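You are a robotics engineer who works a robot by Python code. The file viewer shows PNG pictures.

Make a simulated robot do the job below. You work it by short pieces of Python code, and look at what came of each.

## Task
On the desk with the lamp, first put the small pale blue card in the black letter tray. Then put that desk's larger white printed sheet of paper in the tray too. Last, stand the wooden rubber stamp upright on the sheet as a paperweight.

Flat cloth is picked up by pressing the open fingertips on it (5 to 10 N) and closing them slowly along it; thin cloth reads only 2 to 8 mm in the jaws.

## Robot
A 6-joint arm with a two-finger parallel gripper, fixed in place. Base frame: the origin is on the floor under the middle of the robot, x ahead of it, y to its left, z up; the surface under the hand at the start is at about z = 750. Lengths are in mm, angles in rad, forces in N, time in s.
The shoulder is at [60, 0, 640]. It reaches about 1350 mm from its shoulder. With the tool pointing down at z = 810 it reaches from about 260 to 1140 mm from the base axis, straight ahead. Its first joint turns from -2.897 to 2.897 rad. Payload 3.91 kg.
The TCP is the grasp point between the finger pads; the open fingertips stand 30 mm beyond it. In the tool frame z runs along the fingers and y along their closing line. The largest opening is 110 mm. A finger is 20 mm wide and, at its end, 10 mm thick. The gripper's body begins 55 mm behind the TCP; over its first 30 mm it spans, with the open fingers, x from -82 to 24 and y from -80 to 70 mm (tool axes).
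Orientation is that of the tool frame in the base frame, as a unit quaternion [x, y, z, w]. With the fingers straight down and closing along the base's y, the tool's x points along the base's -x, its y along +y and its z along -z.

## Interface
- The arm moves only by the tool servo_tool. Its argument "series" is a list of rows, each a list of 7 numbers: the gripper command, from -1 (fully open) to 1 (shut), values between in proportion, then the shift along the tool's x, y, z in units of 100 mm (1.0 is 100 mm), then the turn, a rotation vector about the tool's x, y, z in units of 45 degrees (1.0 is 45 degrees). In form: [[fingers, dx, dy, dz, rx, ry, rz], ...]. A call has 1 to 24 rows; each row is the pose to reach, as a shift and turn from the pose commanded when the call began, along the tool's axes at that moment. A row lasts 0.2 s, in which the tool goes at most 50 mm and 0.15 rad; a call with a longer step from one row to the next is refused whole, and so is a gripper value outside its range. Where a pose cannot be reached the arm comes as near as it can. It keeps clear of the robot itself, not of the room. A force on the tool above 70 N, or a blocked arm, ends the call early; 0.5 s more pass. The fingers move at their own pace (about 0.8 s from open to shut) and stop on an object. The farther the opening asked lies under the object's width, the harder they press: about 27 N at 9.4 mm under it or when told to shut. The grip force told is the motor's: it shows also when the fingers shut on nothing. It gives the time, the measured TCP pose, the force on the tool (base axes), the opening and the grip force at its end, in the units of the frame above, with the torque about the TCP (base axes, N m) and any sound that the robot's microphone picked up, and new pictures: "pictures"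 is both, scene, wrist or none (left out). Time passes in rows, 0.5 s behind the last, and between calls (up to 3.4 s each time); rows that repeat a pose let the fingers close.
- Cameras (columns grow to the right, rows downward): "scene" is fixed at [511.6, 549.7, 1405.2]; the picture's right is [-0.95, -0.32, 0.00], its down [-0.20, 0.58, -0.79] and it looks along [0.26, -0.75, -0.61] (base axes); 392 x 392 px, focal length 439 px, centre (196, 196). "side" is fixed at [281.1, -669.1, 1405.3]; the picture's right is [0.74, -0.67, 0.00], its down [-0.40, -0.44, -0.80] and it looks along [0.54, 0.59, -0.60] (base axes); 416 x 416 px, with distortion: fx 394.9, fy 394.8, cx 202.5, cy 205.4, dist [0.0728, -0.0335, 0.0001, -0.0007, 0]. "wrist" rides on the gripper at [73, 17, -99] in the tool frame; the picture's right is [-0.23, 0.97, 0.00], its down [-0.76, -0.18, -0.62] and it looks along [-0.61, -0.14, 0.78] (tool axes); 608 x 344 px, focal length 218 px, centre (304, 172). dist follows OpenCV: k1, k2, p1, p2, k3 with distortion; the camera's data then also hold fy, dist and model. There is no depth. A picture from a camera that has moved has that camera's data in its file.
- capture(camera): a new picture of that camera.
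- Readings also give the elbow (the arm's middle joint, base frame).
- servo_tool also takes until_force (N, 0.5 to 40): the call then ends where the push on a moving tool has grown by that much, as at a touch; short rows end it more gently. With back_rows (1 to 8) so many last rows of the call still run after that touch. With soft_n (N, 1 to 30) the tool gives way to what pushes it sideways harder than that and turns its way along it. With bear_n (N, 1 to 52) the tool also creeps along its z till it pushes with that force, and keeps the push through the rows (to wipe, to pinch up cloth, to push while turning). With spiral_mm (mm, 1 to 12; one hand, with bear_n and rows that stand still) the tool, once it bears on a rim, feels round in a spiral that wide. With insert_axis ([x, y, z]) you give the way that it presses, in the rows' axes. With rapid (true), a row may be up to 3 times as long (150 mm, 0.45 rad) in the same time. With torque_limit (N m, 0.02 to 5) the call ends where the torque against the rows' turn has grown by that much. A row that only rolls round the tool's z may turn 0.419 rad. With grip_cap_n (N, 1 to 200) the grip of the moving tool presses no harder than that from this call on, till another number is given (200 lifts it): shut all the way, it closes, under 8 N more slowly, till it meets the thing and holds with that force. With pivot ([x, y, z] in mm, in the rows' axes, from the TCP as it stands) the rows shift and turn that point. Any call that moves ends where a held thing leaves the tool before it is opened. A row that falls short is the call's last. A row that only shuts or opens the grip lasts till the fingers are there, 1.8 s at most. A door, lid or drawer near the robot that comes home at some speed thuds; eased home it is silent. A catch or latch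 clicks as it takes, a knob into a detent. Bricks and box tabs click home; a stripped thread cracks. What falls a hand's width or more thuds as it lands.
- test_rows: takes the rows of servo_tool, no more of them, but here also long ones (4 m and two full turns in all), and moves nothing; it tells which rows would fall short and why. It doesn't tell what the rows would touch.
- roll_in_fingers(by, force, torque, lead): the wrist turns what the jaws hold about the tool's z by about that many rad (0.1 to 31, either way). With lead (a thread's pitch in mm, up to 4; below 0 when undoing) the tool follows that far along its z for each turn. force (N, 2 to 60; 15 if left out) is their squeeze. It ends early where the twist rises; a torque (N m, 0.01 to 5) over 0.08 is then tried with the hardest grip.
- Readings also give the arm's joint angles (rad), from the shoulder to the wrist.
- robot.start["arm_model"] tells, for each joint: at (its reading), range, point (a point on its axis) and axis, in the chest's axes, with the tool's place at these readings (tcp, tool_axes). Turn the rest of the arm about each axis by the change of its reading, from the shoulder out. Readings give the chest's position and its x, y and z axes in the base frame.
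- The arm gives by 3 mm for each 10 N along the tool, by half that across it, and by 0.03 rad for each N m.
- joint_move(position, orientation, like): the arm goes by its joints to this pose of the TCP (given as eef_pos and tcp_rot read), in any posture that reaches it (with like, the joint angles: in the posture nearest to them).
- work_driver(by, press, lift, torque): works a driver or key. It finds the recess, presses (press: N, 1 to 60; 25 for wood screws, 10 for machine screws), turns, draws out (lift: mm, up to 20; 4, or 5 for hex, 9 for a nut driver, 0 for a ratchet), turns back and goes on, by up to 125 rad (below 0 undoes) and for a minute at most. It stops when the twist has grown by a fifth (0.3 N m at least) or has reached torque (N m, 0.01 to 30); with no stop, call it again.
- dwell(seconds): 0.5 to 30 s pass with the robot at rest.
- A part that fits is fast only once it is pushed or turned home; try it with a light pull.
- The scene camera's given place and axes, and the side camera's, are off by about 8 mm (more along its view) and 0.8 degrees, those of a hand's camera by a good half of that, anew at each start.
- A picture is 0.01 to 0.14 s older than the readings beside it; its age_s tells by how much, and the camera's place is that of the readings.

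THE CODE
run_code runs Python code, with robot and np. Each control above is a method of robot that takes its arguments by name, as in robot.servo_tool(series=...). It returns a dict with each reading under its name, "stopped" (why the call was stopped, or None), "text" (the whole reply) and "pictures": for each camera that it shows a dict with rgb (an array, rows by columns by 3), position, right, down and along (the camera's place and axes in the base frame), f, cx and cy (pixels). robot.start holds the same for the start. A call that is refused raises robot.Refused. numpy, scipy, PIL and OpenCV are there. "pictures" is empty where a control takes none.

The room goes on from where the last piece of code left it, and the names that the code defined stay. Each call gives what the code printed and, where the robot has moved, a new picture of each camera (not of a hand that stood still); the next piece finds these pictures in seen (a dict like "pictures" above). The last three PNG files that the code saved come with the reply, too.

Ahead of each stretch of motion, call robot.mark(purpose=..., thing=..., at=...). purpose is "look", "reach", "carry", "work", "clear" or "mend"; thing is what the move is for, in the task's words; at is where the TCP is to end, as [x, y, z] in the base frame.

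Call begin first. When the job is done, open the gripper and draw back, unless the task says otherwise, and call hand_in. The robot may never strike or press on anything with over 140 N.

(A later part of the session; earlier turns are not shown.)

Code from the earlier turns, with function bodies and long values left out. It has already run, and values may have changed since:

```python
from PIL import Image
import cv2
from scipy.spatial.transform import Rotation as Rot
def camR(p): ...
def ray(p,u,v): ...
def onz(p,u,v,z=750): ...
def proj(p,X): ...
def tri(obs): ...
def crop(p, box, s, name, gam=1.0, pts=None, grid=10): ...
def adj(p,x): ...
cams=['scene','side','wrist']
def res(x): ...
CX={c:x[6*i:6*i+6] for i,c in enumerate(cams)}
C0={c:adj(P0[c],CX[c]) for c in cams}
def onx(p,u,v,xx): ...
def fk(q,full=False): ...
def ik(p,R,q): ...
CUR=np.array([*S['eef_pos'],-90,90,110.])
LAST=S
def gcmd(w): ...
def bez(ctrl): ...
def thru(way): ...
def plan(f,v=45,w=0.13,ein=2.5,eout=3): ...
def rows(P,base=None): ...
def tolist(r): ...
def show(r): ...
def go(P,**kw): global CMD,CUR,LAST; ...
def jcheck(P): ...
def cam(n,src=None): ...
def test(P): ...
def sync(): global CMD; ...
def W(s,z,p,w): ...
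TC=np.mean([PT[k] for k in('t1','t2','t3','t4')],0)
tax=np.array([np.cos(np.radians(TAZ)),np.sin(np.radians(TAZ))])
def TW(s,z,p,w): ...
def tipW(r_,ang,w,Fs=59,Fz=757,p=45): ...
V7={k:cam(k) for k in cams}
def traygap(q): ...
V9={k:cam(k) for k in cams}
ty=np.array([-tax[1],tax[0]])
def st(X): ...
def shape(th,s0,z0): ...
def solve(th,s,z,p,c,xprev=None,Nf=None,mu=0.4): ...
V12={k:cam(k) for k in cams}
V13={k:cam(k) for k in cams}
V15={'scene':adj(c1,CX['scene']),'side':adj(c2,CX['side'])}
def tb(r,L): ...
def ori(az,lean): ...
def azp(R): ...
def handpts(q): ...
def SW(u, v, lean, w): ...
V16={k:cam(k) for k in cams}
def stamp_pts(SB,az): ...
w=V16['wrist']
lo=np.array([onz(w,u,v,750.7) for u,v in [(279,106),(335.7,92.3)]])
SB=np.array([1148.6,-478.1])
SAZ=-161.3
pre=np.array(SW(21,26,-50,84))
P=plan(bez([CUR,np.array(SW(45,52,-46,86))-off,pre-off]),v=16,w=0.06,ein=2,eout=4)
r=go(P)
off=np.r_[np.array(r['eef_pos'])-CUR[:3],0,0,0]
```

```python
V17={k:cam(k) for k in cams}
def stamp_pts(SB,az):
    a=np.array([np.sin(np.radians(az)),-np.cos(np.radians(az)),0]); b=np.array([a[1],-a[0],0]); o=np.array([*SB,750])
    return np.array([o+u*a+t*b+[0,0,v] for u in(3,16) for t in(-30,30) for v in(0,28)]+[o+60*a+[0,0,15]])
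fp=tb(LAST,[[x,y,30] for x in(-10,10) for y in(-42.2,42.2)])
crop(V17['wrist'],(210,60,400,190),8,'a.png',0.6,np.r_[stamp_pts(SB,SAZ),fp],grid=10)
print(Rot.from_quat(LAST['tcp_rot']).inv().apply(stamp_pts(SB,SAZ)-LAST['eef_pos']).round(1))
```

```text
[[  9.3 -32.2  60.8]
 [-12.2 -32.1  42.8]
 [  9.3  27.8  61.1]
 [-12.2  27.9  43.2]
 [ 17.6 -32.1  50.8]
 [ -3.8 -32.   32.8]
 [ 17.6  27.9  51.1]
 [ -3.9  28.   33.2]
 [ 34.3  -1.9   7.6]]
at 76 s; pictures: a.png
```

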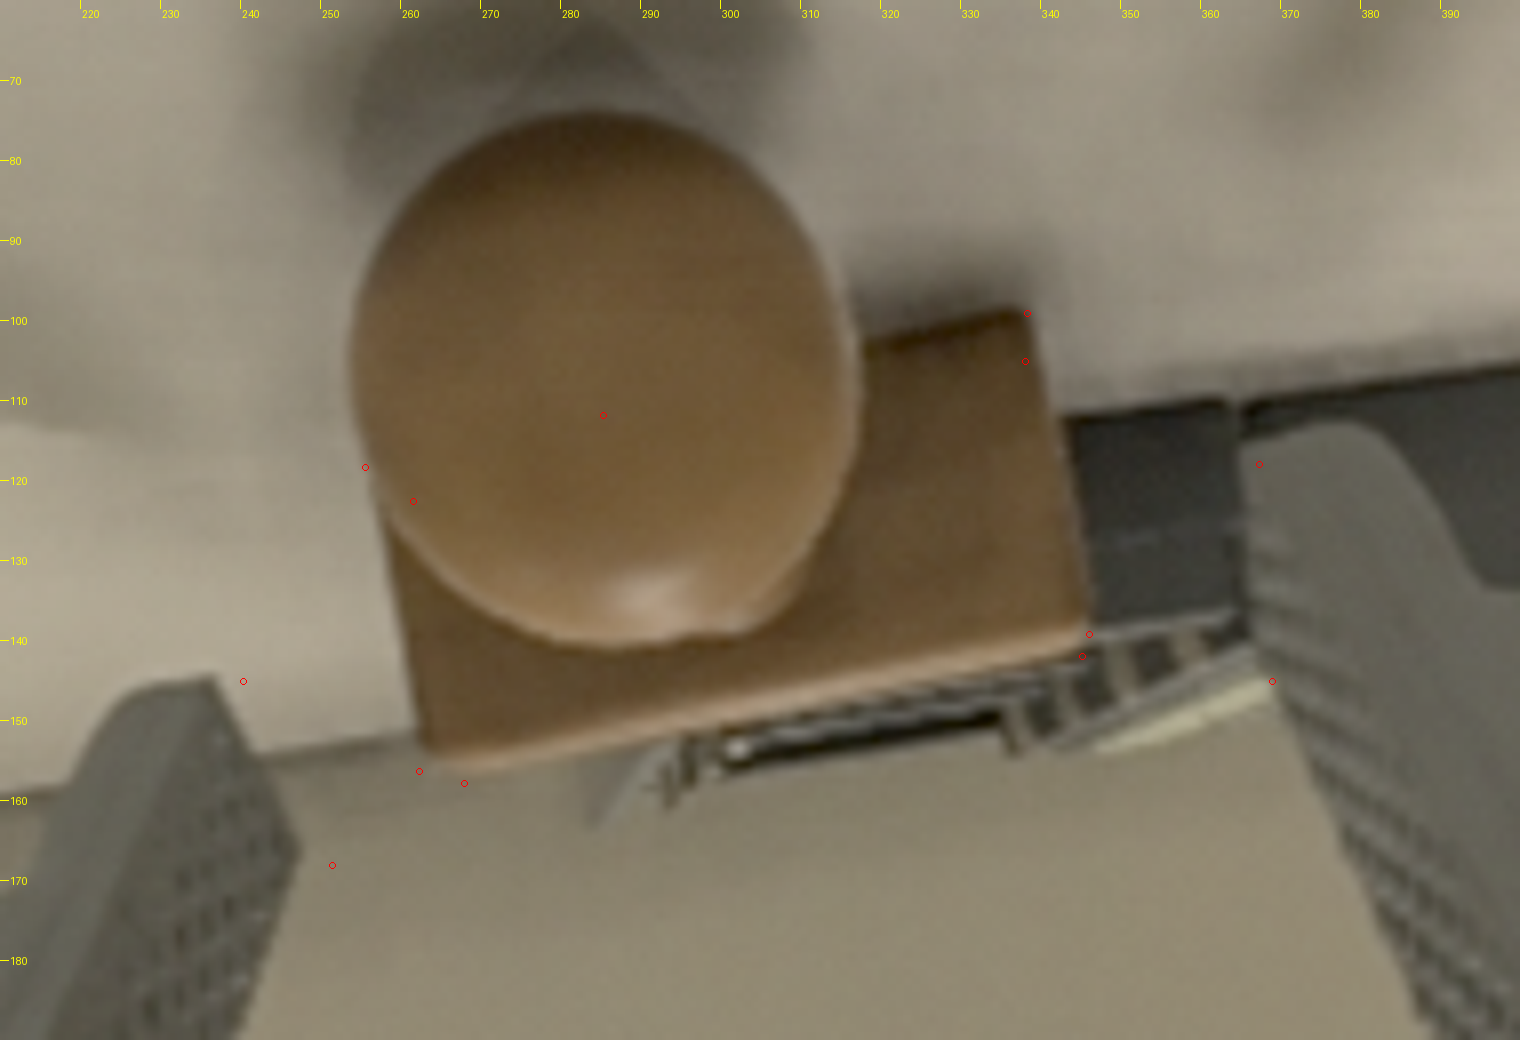

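```python
g=np.array(SW(9.5,13,-50,78))-off; g[:2]+=1.8*np.array([0.947,0.32])
P=plan(bez([CUR,g]),v=6,ein=1.5,eout=2)
def wv(q,w): q=np.array(q,float); q[5]=w; return q
P=np.r_[P,[wv(g,70),wv(g,64),wv(g,58),wv(g,0),wv(g,0)]]
robot.mark(purpose='mend',thing='wooden rubber stamp',at=[float(a) for a in (g+off)[:3]])
r=go(P,grip_cap_n=200); GR=r; print((g+off).round(1))
```

```text
t 78.6 stop None pos [1140.8, -446.3, 782.6] az/pitch/roll [-161.3  -50.3    0.4] F [-0.1, -0.3, -0.1] T [-0.05, -0.05, 0.03] w 60.8 gf 26.5 q [0.281, 0.97, 0.0, 0.712, -0.822, 1.028, 1.251]
['mean force: [0.17, 0.02, 0.23]', "joints allow a turn about the tool's z of: [1.745, -4.189]"]
[1139.9 -446.8  782.3 -161.3  -50.    78. ]
at 79 s; pictures: scene, wrist, side
```

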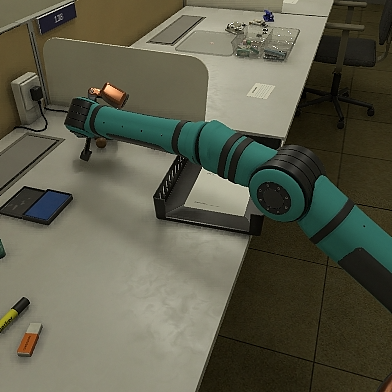

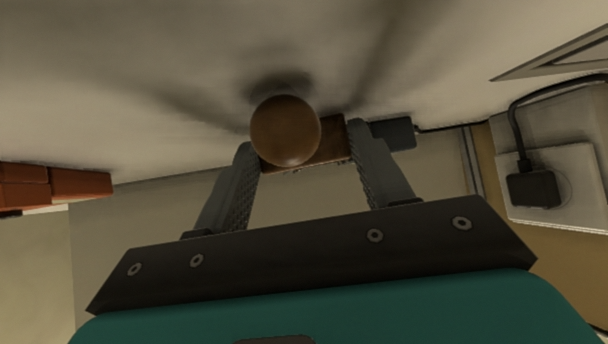

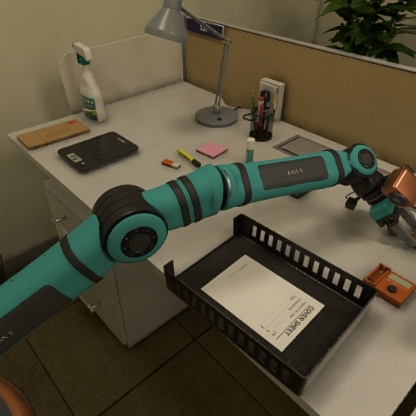

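```python
V18={k:cam(k) for k in cams}
STL=Rot.from_quat(GR['tcp_rot']).inv().apply(stamp_pts(SB,SAZ)-GR['eef_pos']); print(STL.round(1))
crop(V18['wrist'],(220,70,400,200),7,'a.png',0.6,tb(GR,STL))
q=CUR.copy()
P=plan(bez([q,q+[-2,5,18,0,0,0],q+[-14,14,32,0,3,0]]),v=9,w=0.06,ein=3,eout=2)
robot.mark(purpose='mend',thing='wooden rubber stamp',at=[float(a) for a in P[-1,:3]])
r=go(P,pictures='wrist')
crop(adj(r['pictures']['wrist'],CX['wrist']),(220,70,400,200),7,'b.png',0.6,tb(r,STL))
```

```text
[[  6.  -33.   43.5]
 [-15.6 -32.8  25.6]
 [  6.3  27.   43.7]
 [-15.3  27.2  25.8]
 [ 14.3 -33.   33.5]
 [ -7.3 -32.8  15.6]
 [ 14.6  27.   33.7]
 [ -6.9  27.2  15.8]
 [ 31.   -2.9  -9.8]]
t 80.4 stop None pos [1126.0, -433.9, 815.8] az/pitch/roll [-161.2  -47.     0.4] F [0.9, 0.5, -0.2] T [0.02, 0.04, -0.02] w 60.8 gf 26.4 q [0.279, 0.927, 0.0, 0.721, -0.749, 1.075, 1.192]
["joints allow a turn about the tool's z of: [1.745, -4.189]"]
at 80 s; pictures: scene, wrist, side, a.png, b.png
```

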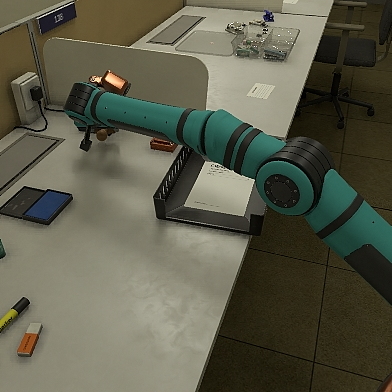

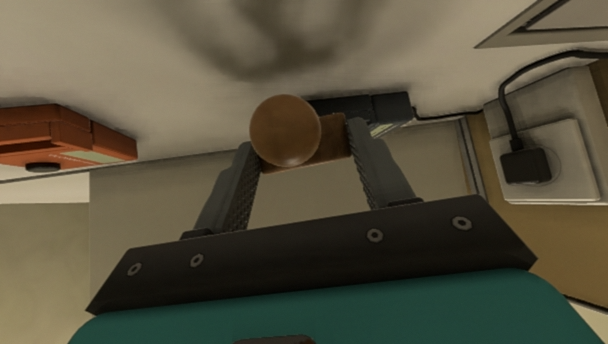

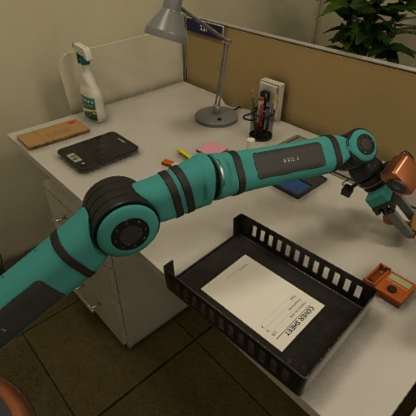

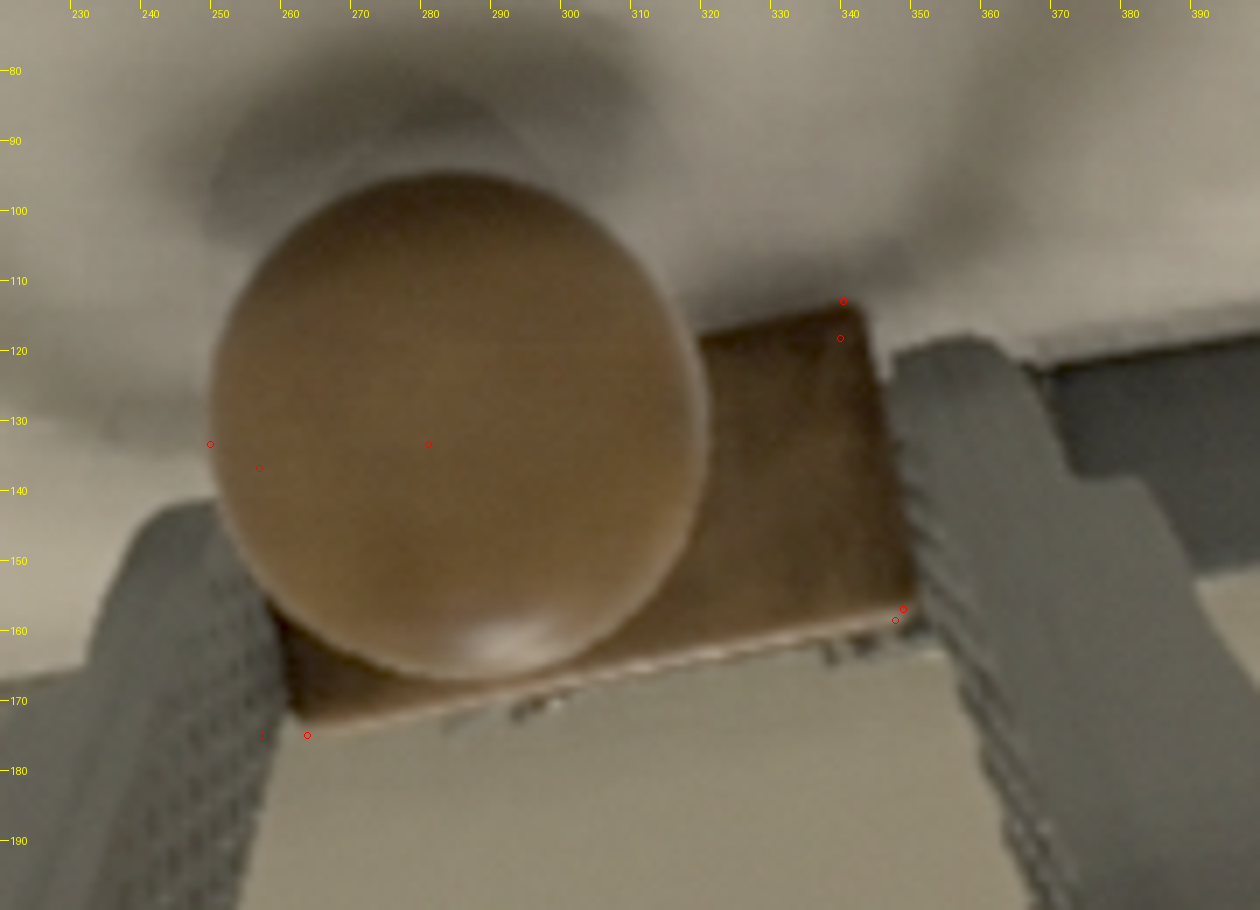

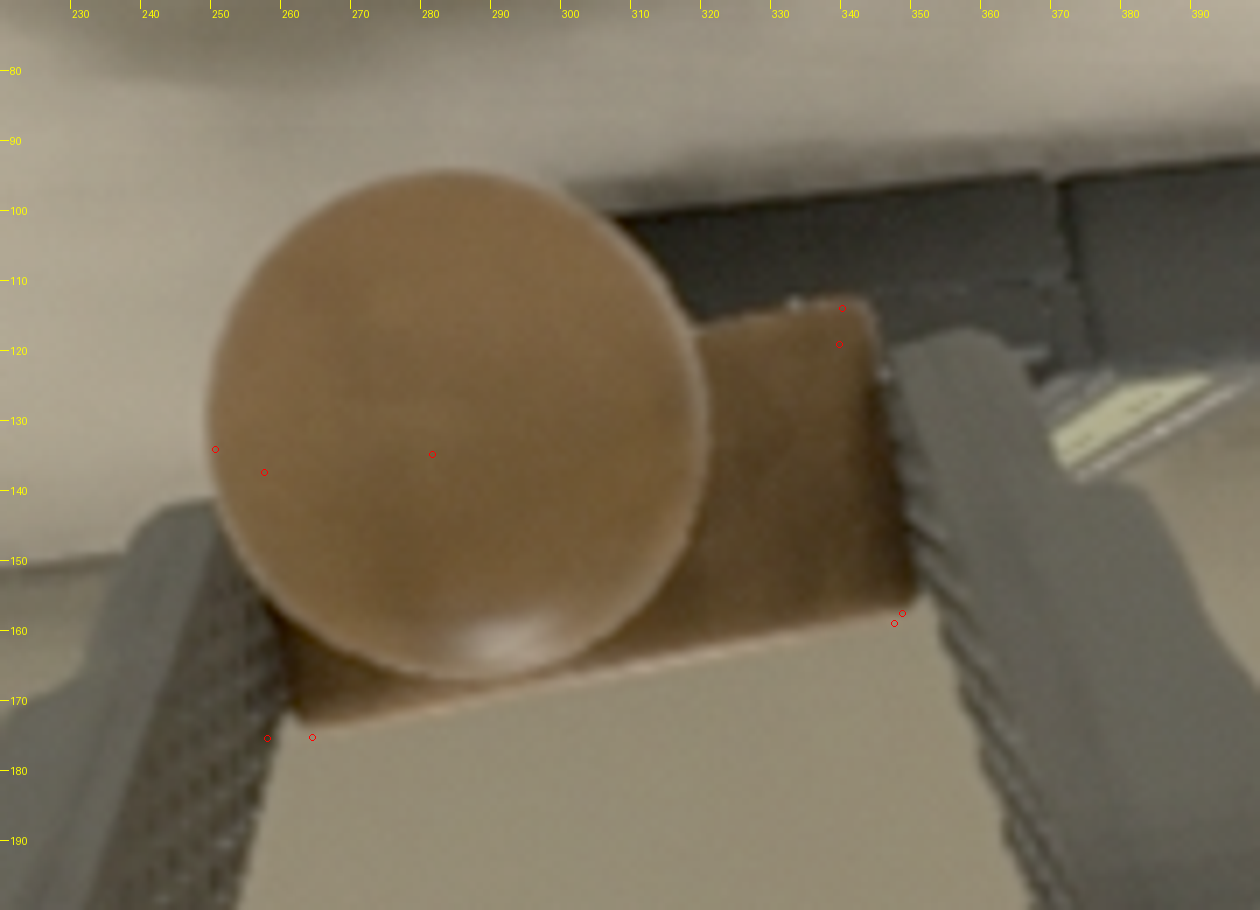

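```python
sole=np.array([-6.6,-1,36.9])
PAZ=-176.5
Dp=np.array([*(TC[:2]-20*tax+5*ty),755.0])
tcpD=Dp-ori(PAZ,40).apply(sole); print(tcpD)
off=np.array([0.5,1.5,3.0])
def DW(dz,w=0): return [*(tcpD-off+[0,0,dz]),PAZ,40,w]
f=thru([CUR,[1090,-410,855,-162,-36,0],[990,-380,890,-165,-10,0],[870,-360,902,-170,20,0],[775,-349,885,-175,37,0],DW(55),DW(13)])
P=plan(f,v=28,w=0.095,ein=3,eout=5)
for q in P:
    sp_=ori(q[3],q[4]).apply(STL)+q[:3]
    print(q.round(0),traygap(q),round(sp_[:,2].min()))
J=jcheck(P); t=robot.test_rows(series=tolist(rows(P[:24])))['text']; print(t)
if 'every row' in t and len(P)<=24:
    robot.mark(purpose='carry',thing='wooden rubber stamp',at=[float(a) for a in tcpD])
    r=go(P)
```

```text
[ 743.88133897 -342.80768606  787.50943818]
[1122. -431.  816. -161.  -46.    0.] (169, 788) 781
[1114. -425.  828. -161.  -43.    0.] (166, 800) 792
[1101. -416.  845. -162.  -39.    0.] (161, 816) 807
[1083. -407.  859. -162.  -34.    0.] (154, 829) 819
[1064. -400.  869. -163.  -29.    0.] (147, 838) 827
[1044. -393.  877. -163.  -24.    0.] (141, 845) 834
[1023. -388.  883. -164.  -18.    0.] (137, 851) 840
[1002. -383.  888. -165.  -13.    0.] (131, 856) 844
[ 982. -378.  891. -165.   -8.    0.] (113, 860) 847
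[ 962. -374.  894. -166.   -3.    0.] (97, 864) 850
[ 942. -371.  897. -167.    3.    0.] (83, 867) 854
[ 922. -368.  899. -168.    8.    0.] (71, 868) 857
[ 901. -364.  901. -169.   13.    0.] (60, 870) 860
[ 879. -361.  902. -170.   18.    0.] (54, 870) 862
[ 854. -358.  901. -171.   23.    0.] (54, 870) 864
[ 828. -355.  898. -172.   28.    0.] (55, 867) 863
[ 802. -352.  893. -174.   33.    0.] (66, 863) 860
[ 776. -349.  885. -175.   37.    0.] (83, 855) 854
[ 756. -346.  868. -176.   39.    0.] (69, 839) 838
[ 744. -344.  847. -176.   40.    0.] (46, 817) 817
[ 743. -344.  827. -176.   40.    0.] (36, 798) 797
[ 743. -344.  812. -176.   40.    0.] (34, 783) 783
[ 743. -344.  802. -176.   40.    0.] (28, 773) 773
[ 743. -344.  798. -176.   40.    0.] (25, 768) 768
n 24 qmin [ 0.28  0.47  0.7  -0.73  1.1   0.81] qmax [0.6  0.94 1.5  0.53 1.74 1.18] maxstep [0.03 0.03 0.08 0.09 0.06 0.04]
every row is in reach
t 85.8 stop None pos [743.7, -342.4, 800.0] az/pitch/roll [-176.1   40.2    0.4] F [0.4, 0.0, -0.3] T [-0.01, 0.02, 0.0] w 60.8 gf 26.5 q [0.602, 0.482, 0.0, 1.513, 0.536, 1.613, 0.791]
["joints allow a turn about the tool's z of: [2.094, -3.665]"]
at 86 s; pictures: scene, wrist, side
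```

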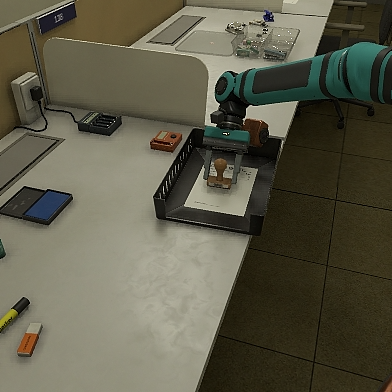

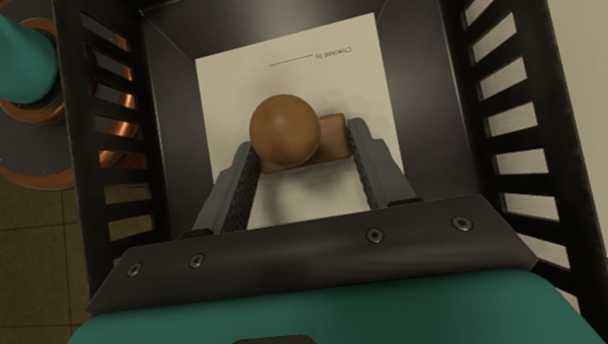

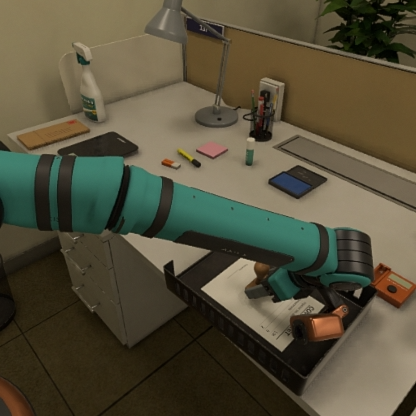

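```python
q0=CUR.copy()
P=[q0-[0,0,d,0,0,0] for d in (3,6,8,9.5,11,12,13,14,15,16,17,18)]
print(traygap(P[-1]))
robot.mark(purpose='carry',thing='wooden rubber stamp',at=[float(a) for a in tcpD])
r=go(P,until_force=2.0)
```

```text
(13, 750)
t 87.9 stop stopped in row 8: the force on the tool changed by as much as was asked; the commanded pose now lies on the row's line, as far along as the tool got pos [742.3, -343.3, 789.1] az/pitch/roll [-176.3   40.3    0.4] F [0.8, 0.8, 0.8] T [-0.01, -0.03, -0.02] w 60.8 gf 26.3 q [0.604, 0.489, 0.0, 1.524, 0.536, 1.599, 0.782]
["joints allow a turn about the tool's z of: [2.094, -3.665]", "stopped in row 8: the force on the tool changed by as much as was asked; the commanded pose now lies on the row's line, as far along as the tool got"]
at 88 s; pictures: scene, wrist, side
```

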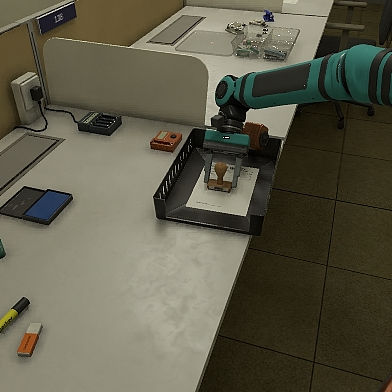

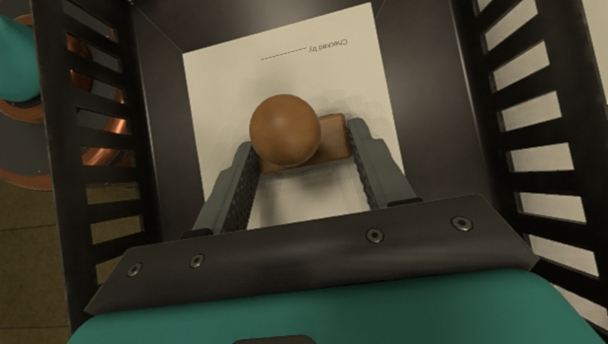

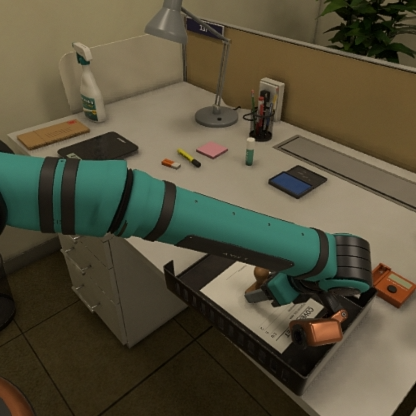

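```python
q=np.array([*CUR[:3],PAZ,40,0.]); CMD=[q[:3].copy(),ori(PAZ,40)]
f=thru([wv(q,86),wv(q+[0,0,45,0,0,0],98),wv(q+[-4,-8,150,0,-6,0],110)])
P=np.r_[[wv(q,62),wv(q,72),wv(q,84)],plan(f,v=28,ein=4,eout=3)]
print([traygap(a) for a in P])
robot.mark(purpose='clear',thing='wooden rubber stamp',at=[float(a) for a in P[-1,:3]])
r=go(P)
```

```text
[(21, 760), (21, 760), (21, 760), (25, 765), (31, 777), (35, 793), (44, 816), (60, 841), (73, 866), (90, 887), (102, 902), (108, 909)]
t 91.5 stop None pos [739.5, -352.4, 940.2] az/pitch/roll [-176.3   33.8    0.2] F [-0.5, -0.7, -0.6] T [0.01, 0.01, 0.02] w 110.0 gf 0.0 q [0.597, 0.407, 0.0, 1.344, 0.466, 1.754, 0.908]
["joints allow a turn about the tool's z of: [1.92, -3.84]"]
at 91 s; pictures: scene, wrist, side
```

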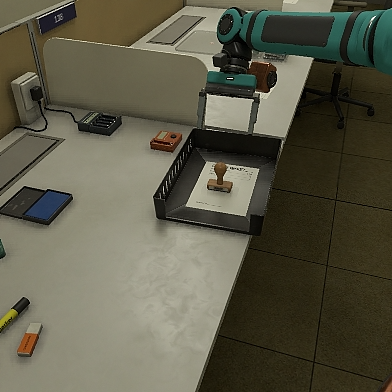

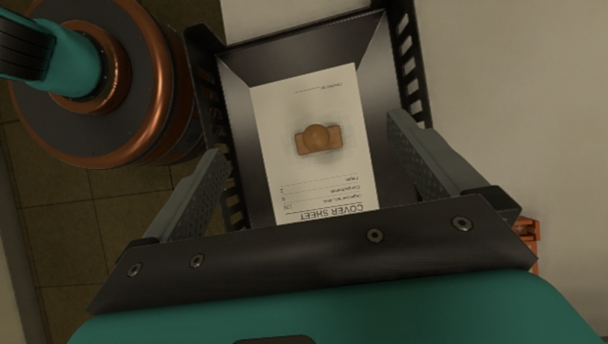

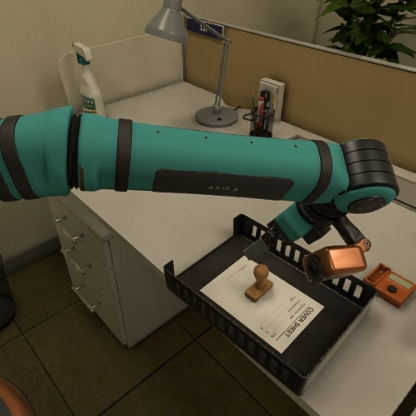

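```python
F1=adj(robot.capture(camera='scene')['pictures']['scene'],CX['scene']); F2=adj(robot.capture(camera='side')['pictures']['side'],CX['side'])
a=np.hstack([C0['scene']['rgb'],F1['rgb'],np.clip(np.abs(C0['scene']['rgb'].astype(int)-F1['rgb'])*4,0,255).astype(np.uint8)])
Image.fromarray(a).resize((a.shape[1]*3//2,a.shape[0]*3//2),Image.BICUBIC).save('a.png')
crop(F2,(150,200,416,416),5,'b.png',0.7,grid=0)
print(tri([(F1,220.5,169),(F2,261,272)]))
```

```text
(array([ 740.76517247, -326.00278753,  815.17147609]), [array([-0.1, -0.1]), array([-0.2,  0.2])])
at 91 s; pictures: a.png, b.png
```

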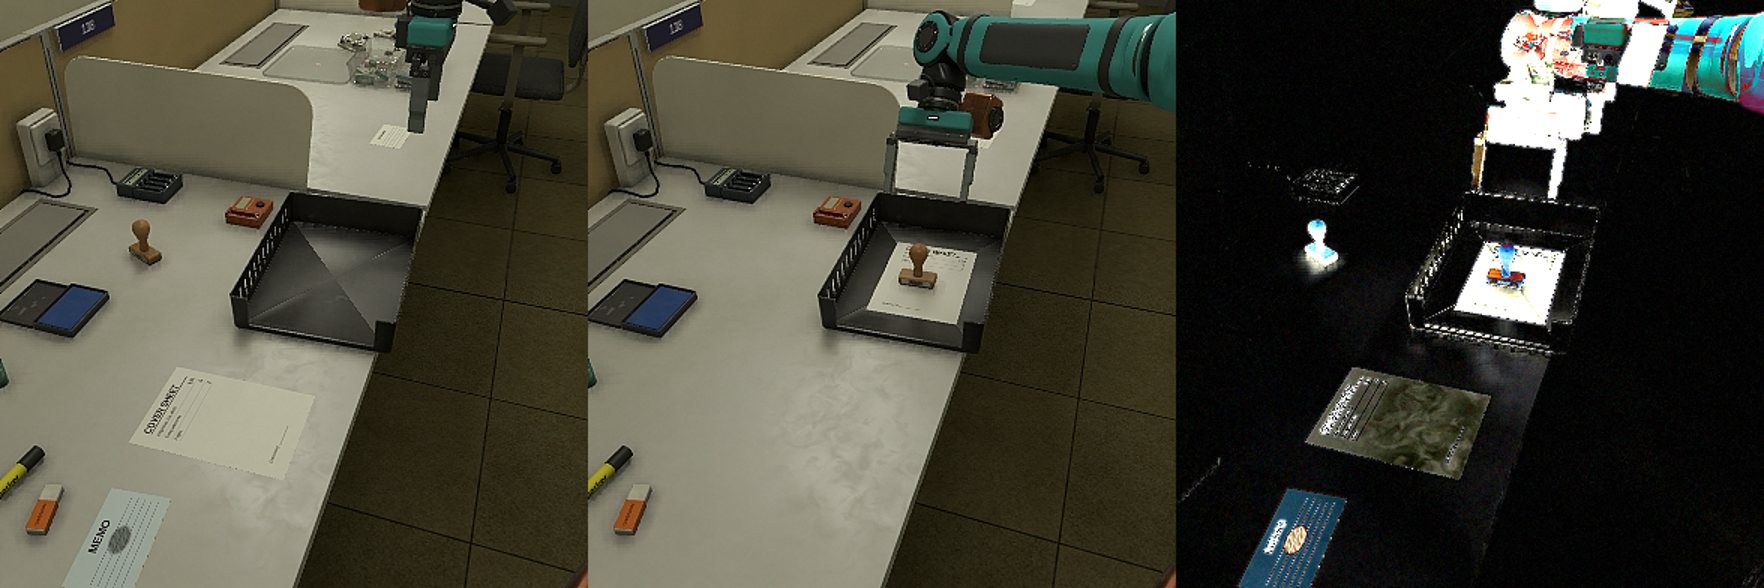

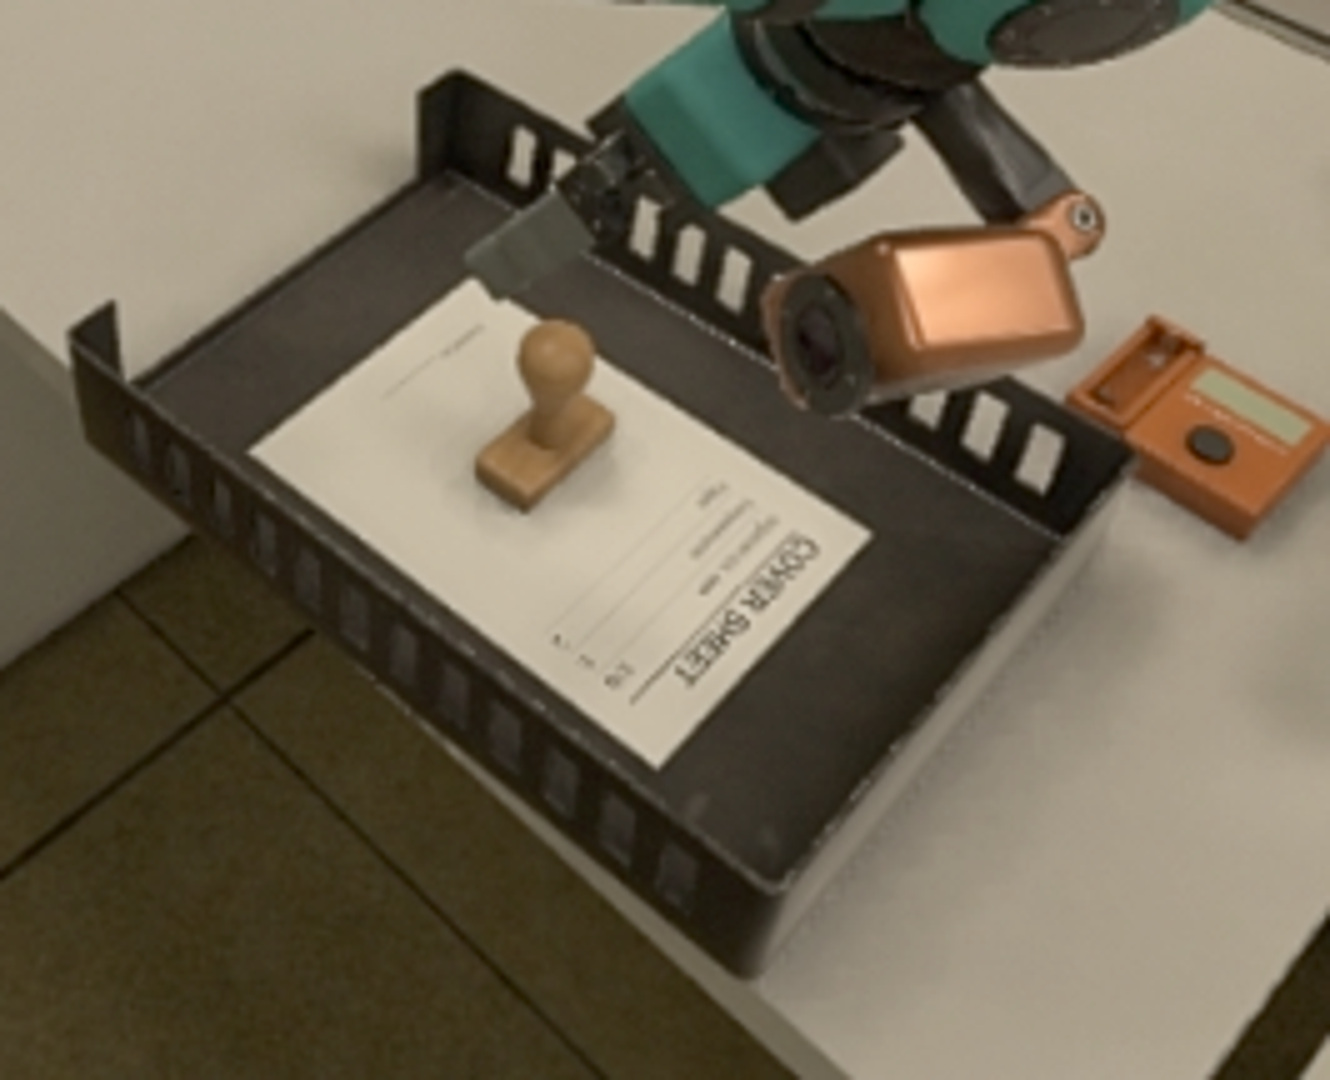

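```python
def shift(A,B,box):
    g=lambda I: cv2.GaussianBlur(cv2.cvtColor(I,cv2.COLOR_RGB2GRAY).astype(np.float32),(0,0),0.8)[box[1]:box[3],box[0]:box[2]]
    M=np.eye(2,3,dtype=np.float32)
    try: cc_,M=cv2.findTransformECC(g(A),g(B),M,cv2.MOTION_TRANSLATION); return M[:,2].round(2).tolist(),round(cc_,2)
    except Exception as e: return None
for n,V in [('card placed',V7),('sheet at edge',V9),('sheet placed',V12),('before stamp',V13),('after slip',V15),('regrip',V18),('end',{'scene':F1,'side':F2})]:
    print(n,'tray scene',shift(C0['scene']['rgb'],V['scene']['rgb'],(146,192,172,224)),'tray side',shift(C0['side']['rgb'],V['side']['rgb'],(158,255,185,296)),'charger',shift(C0['scene']['rgb'],V['scene']['rgb'],(74,108,124,126)))
```

```text
card placed tray scene ([-0.10000000149011612, 0.6299999952316284], 1.0) tray side ([-0.3799999952316284, -0.3799999952316284], 0.94) charger ([0.009999999776482582, -0.0], 1.0)
sheet at edge tray scene ([-0.09000000357627869, 0.3799999952316284], 0.98) tray side ([-0.5600000023841858, -0.25999999046325684], 0.99) charger ([0.009999999776482582, -0.009999999776482582], 1.0)
sheet placed tray scene ([-0.14000000059604645, 1.0399999618530273], 0.99) tray side ([-0.6600000262260437, 0.009999999776482582], 0.98) charger ([0.019999999552965164, -0.009999999776482582], 1.0)
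before stamp tray scene ([-0.11999999731779099, 0.33000001311302185], 0.99) tray side ([-0.5899999737739563, -0.25], 0.99) charger ([0.09000000357627869, -1.2599999904632568], 0.65)
after slip tray scene ([-0.07000000029802322, 0.5199999809265137], 1.0) tray side ([-0.6200000047683716, -0.18000000715255737], 0.99) charger ([-0.009999999776482582, -0.12999999523162842], 0.99)
regrip tray scene ([-0.10999999940395355, 0.25], 0.98) tray side ([-0.6200000047683716, -0.30000001192092896], 0.99) charger None
end tray scene ([-0.09000000357627869, 0.3799999952316284], 0.98) tray side ([-0.5600000023841858, -0.2800000011920929], 0.99) charger ([-0.0, -0.10000000149011612], 0.99)
at 91 s; pictures: none, as the robot has not moved
```

Request:
hand_in()

```text
Handed in.
```

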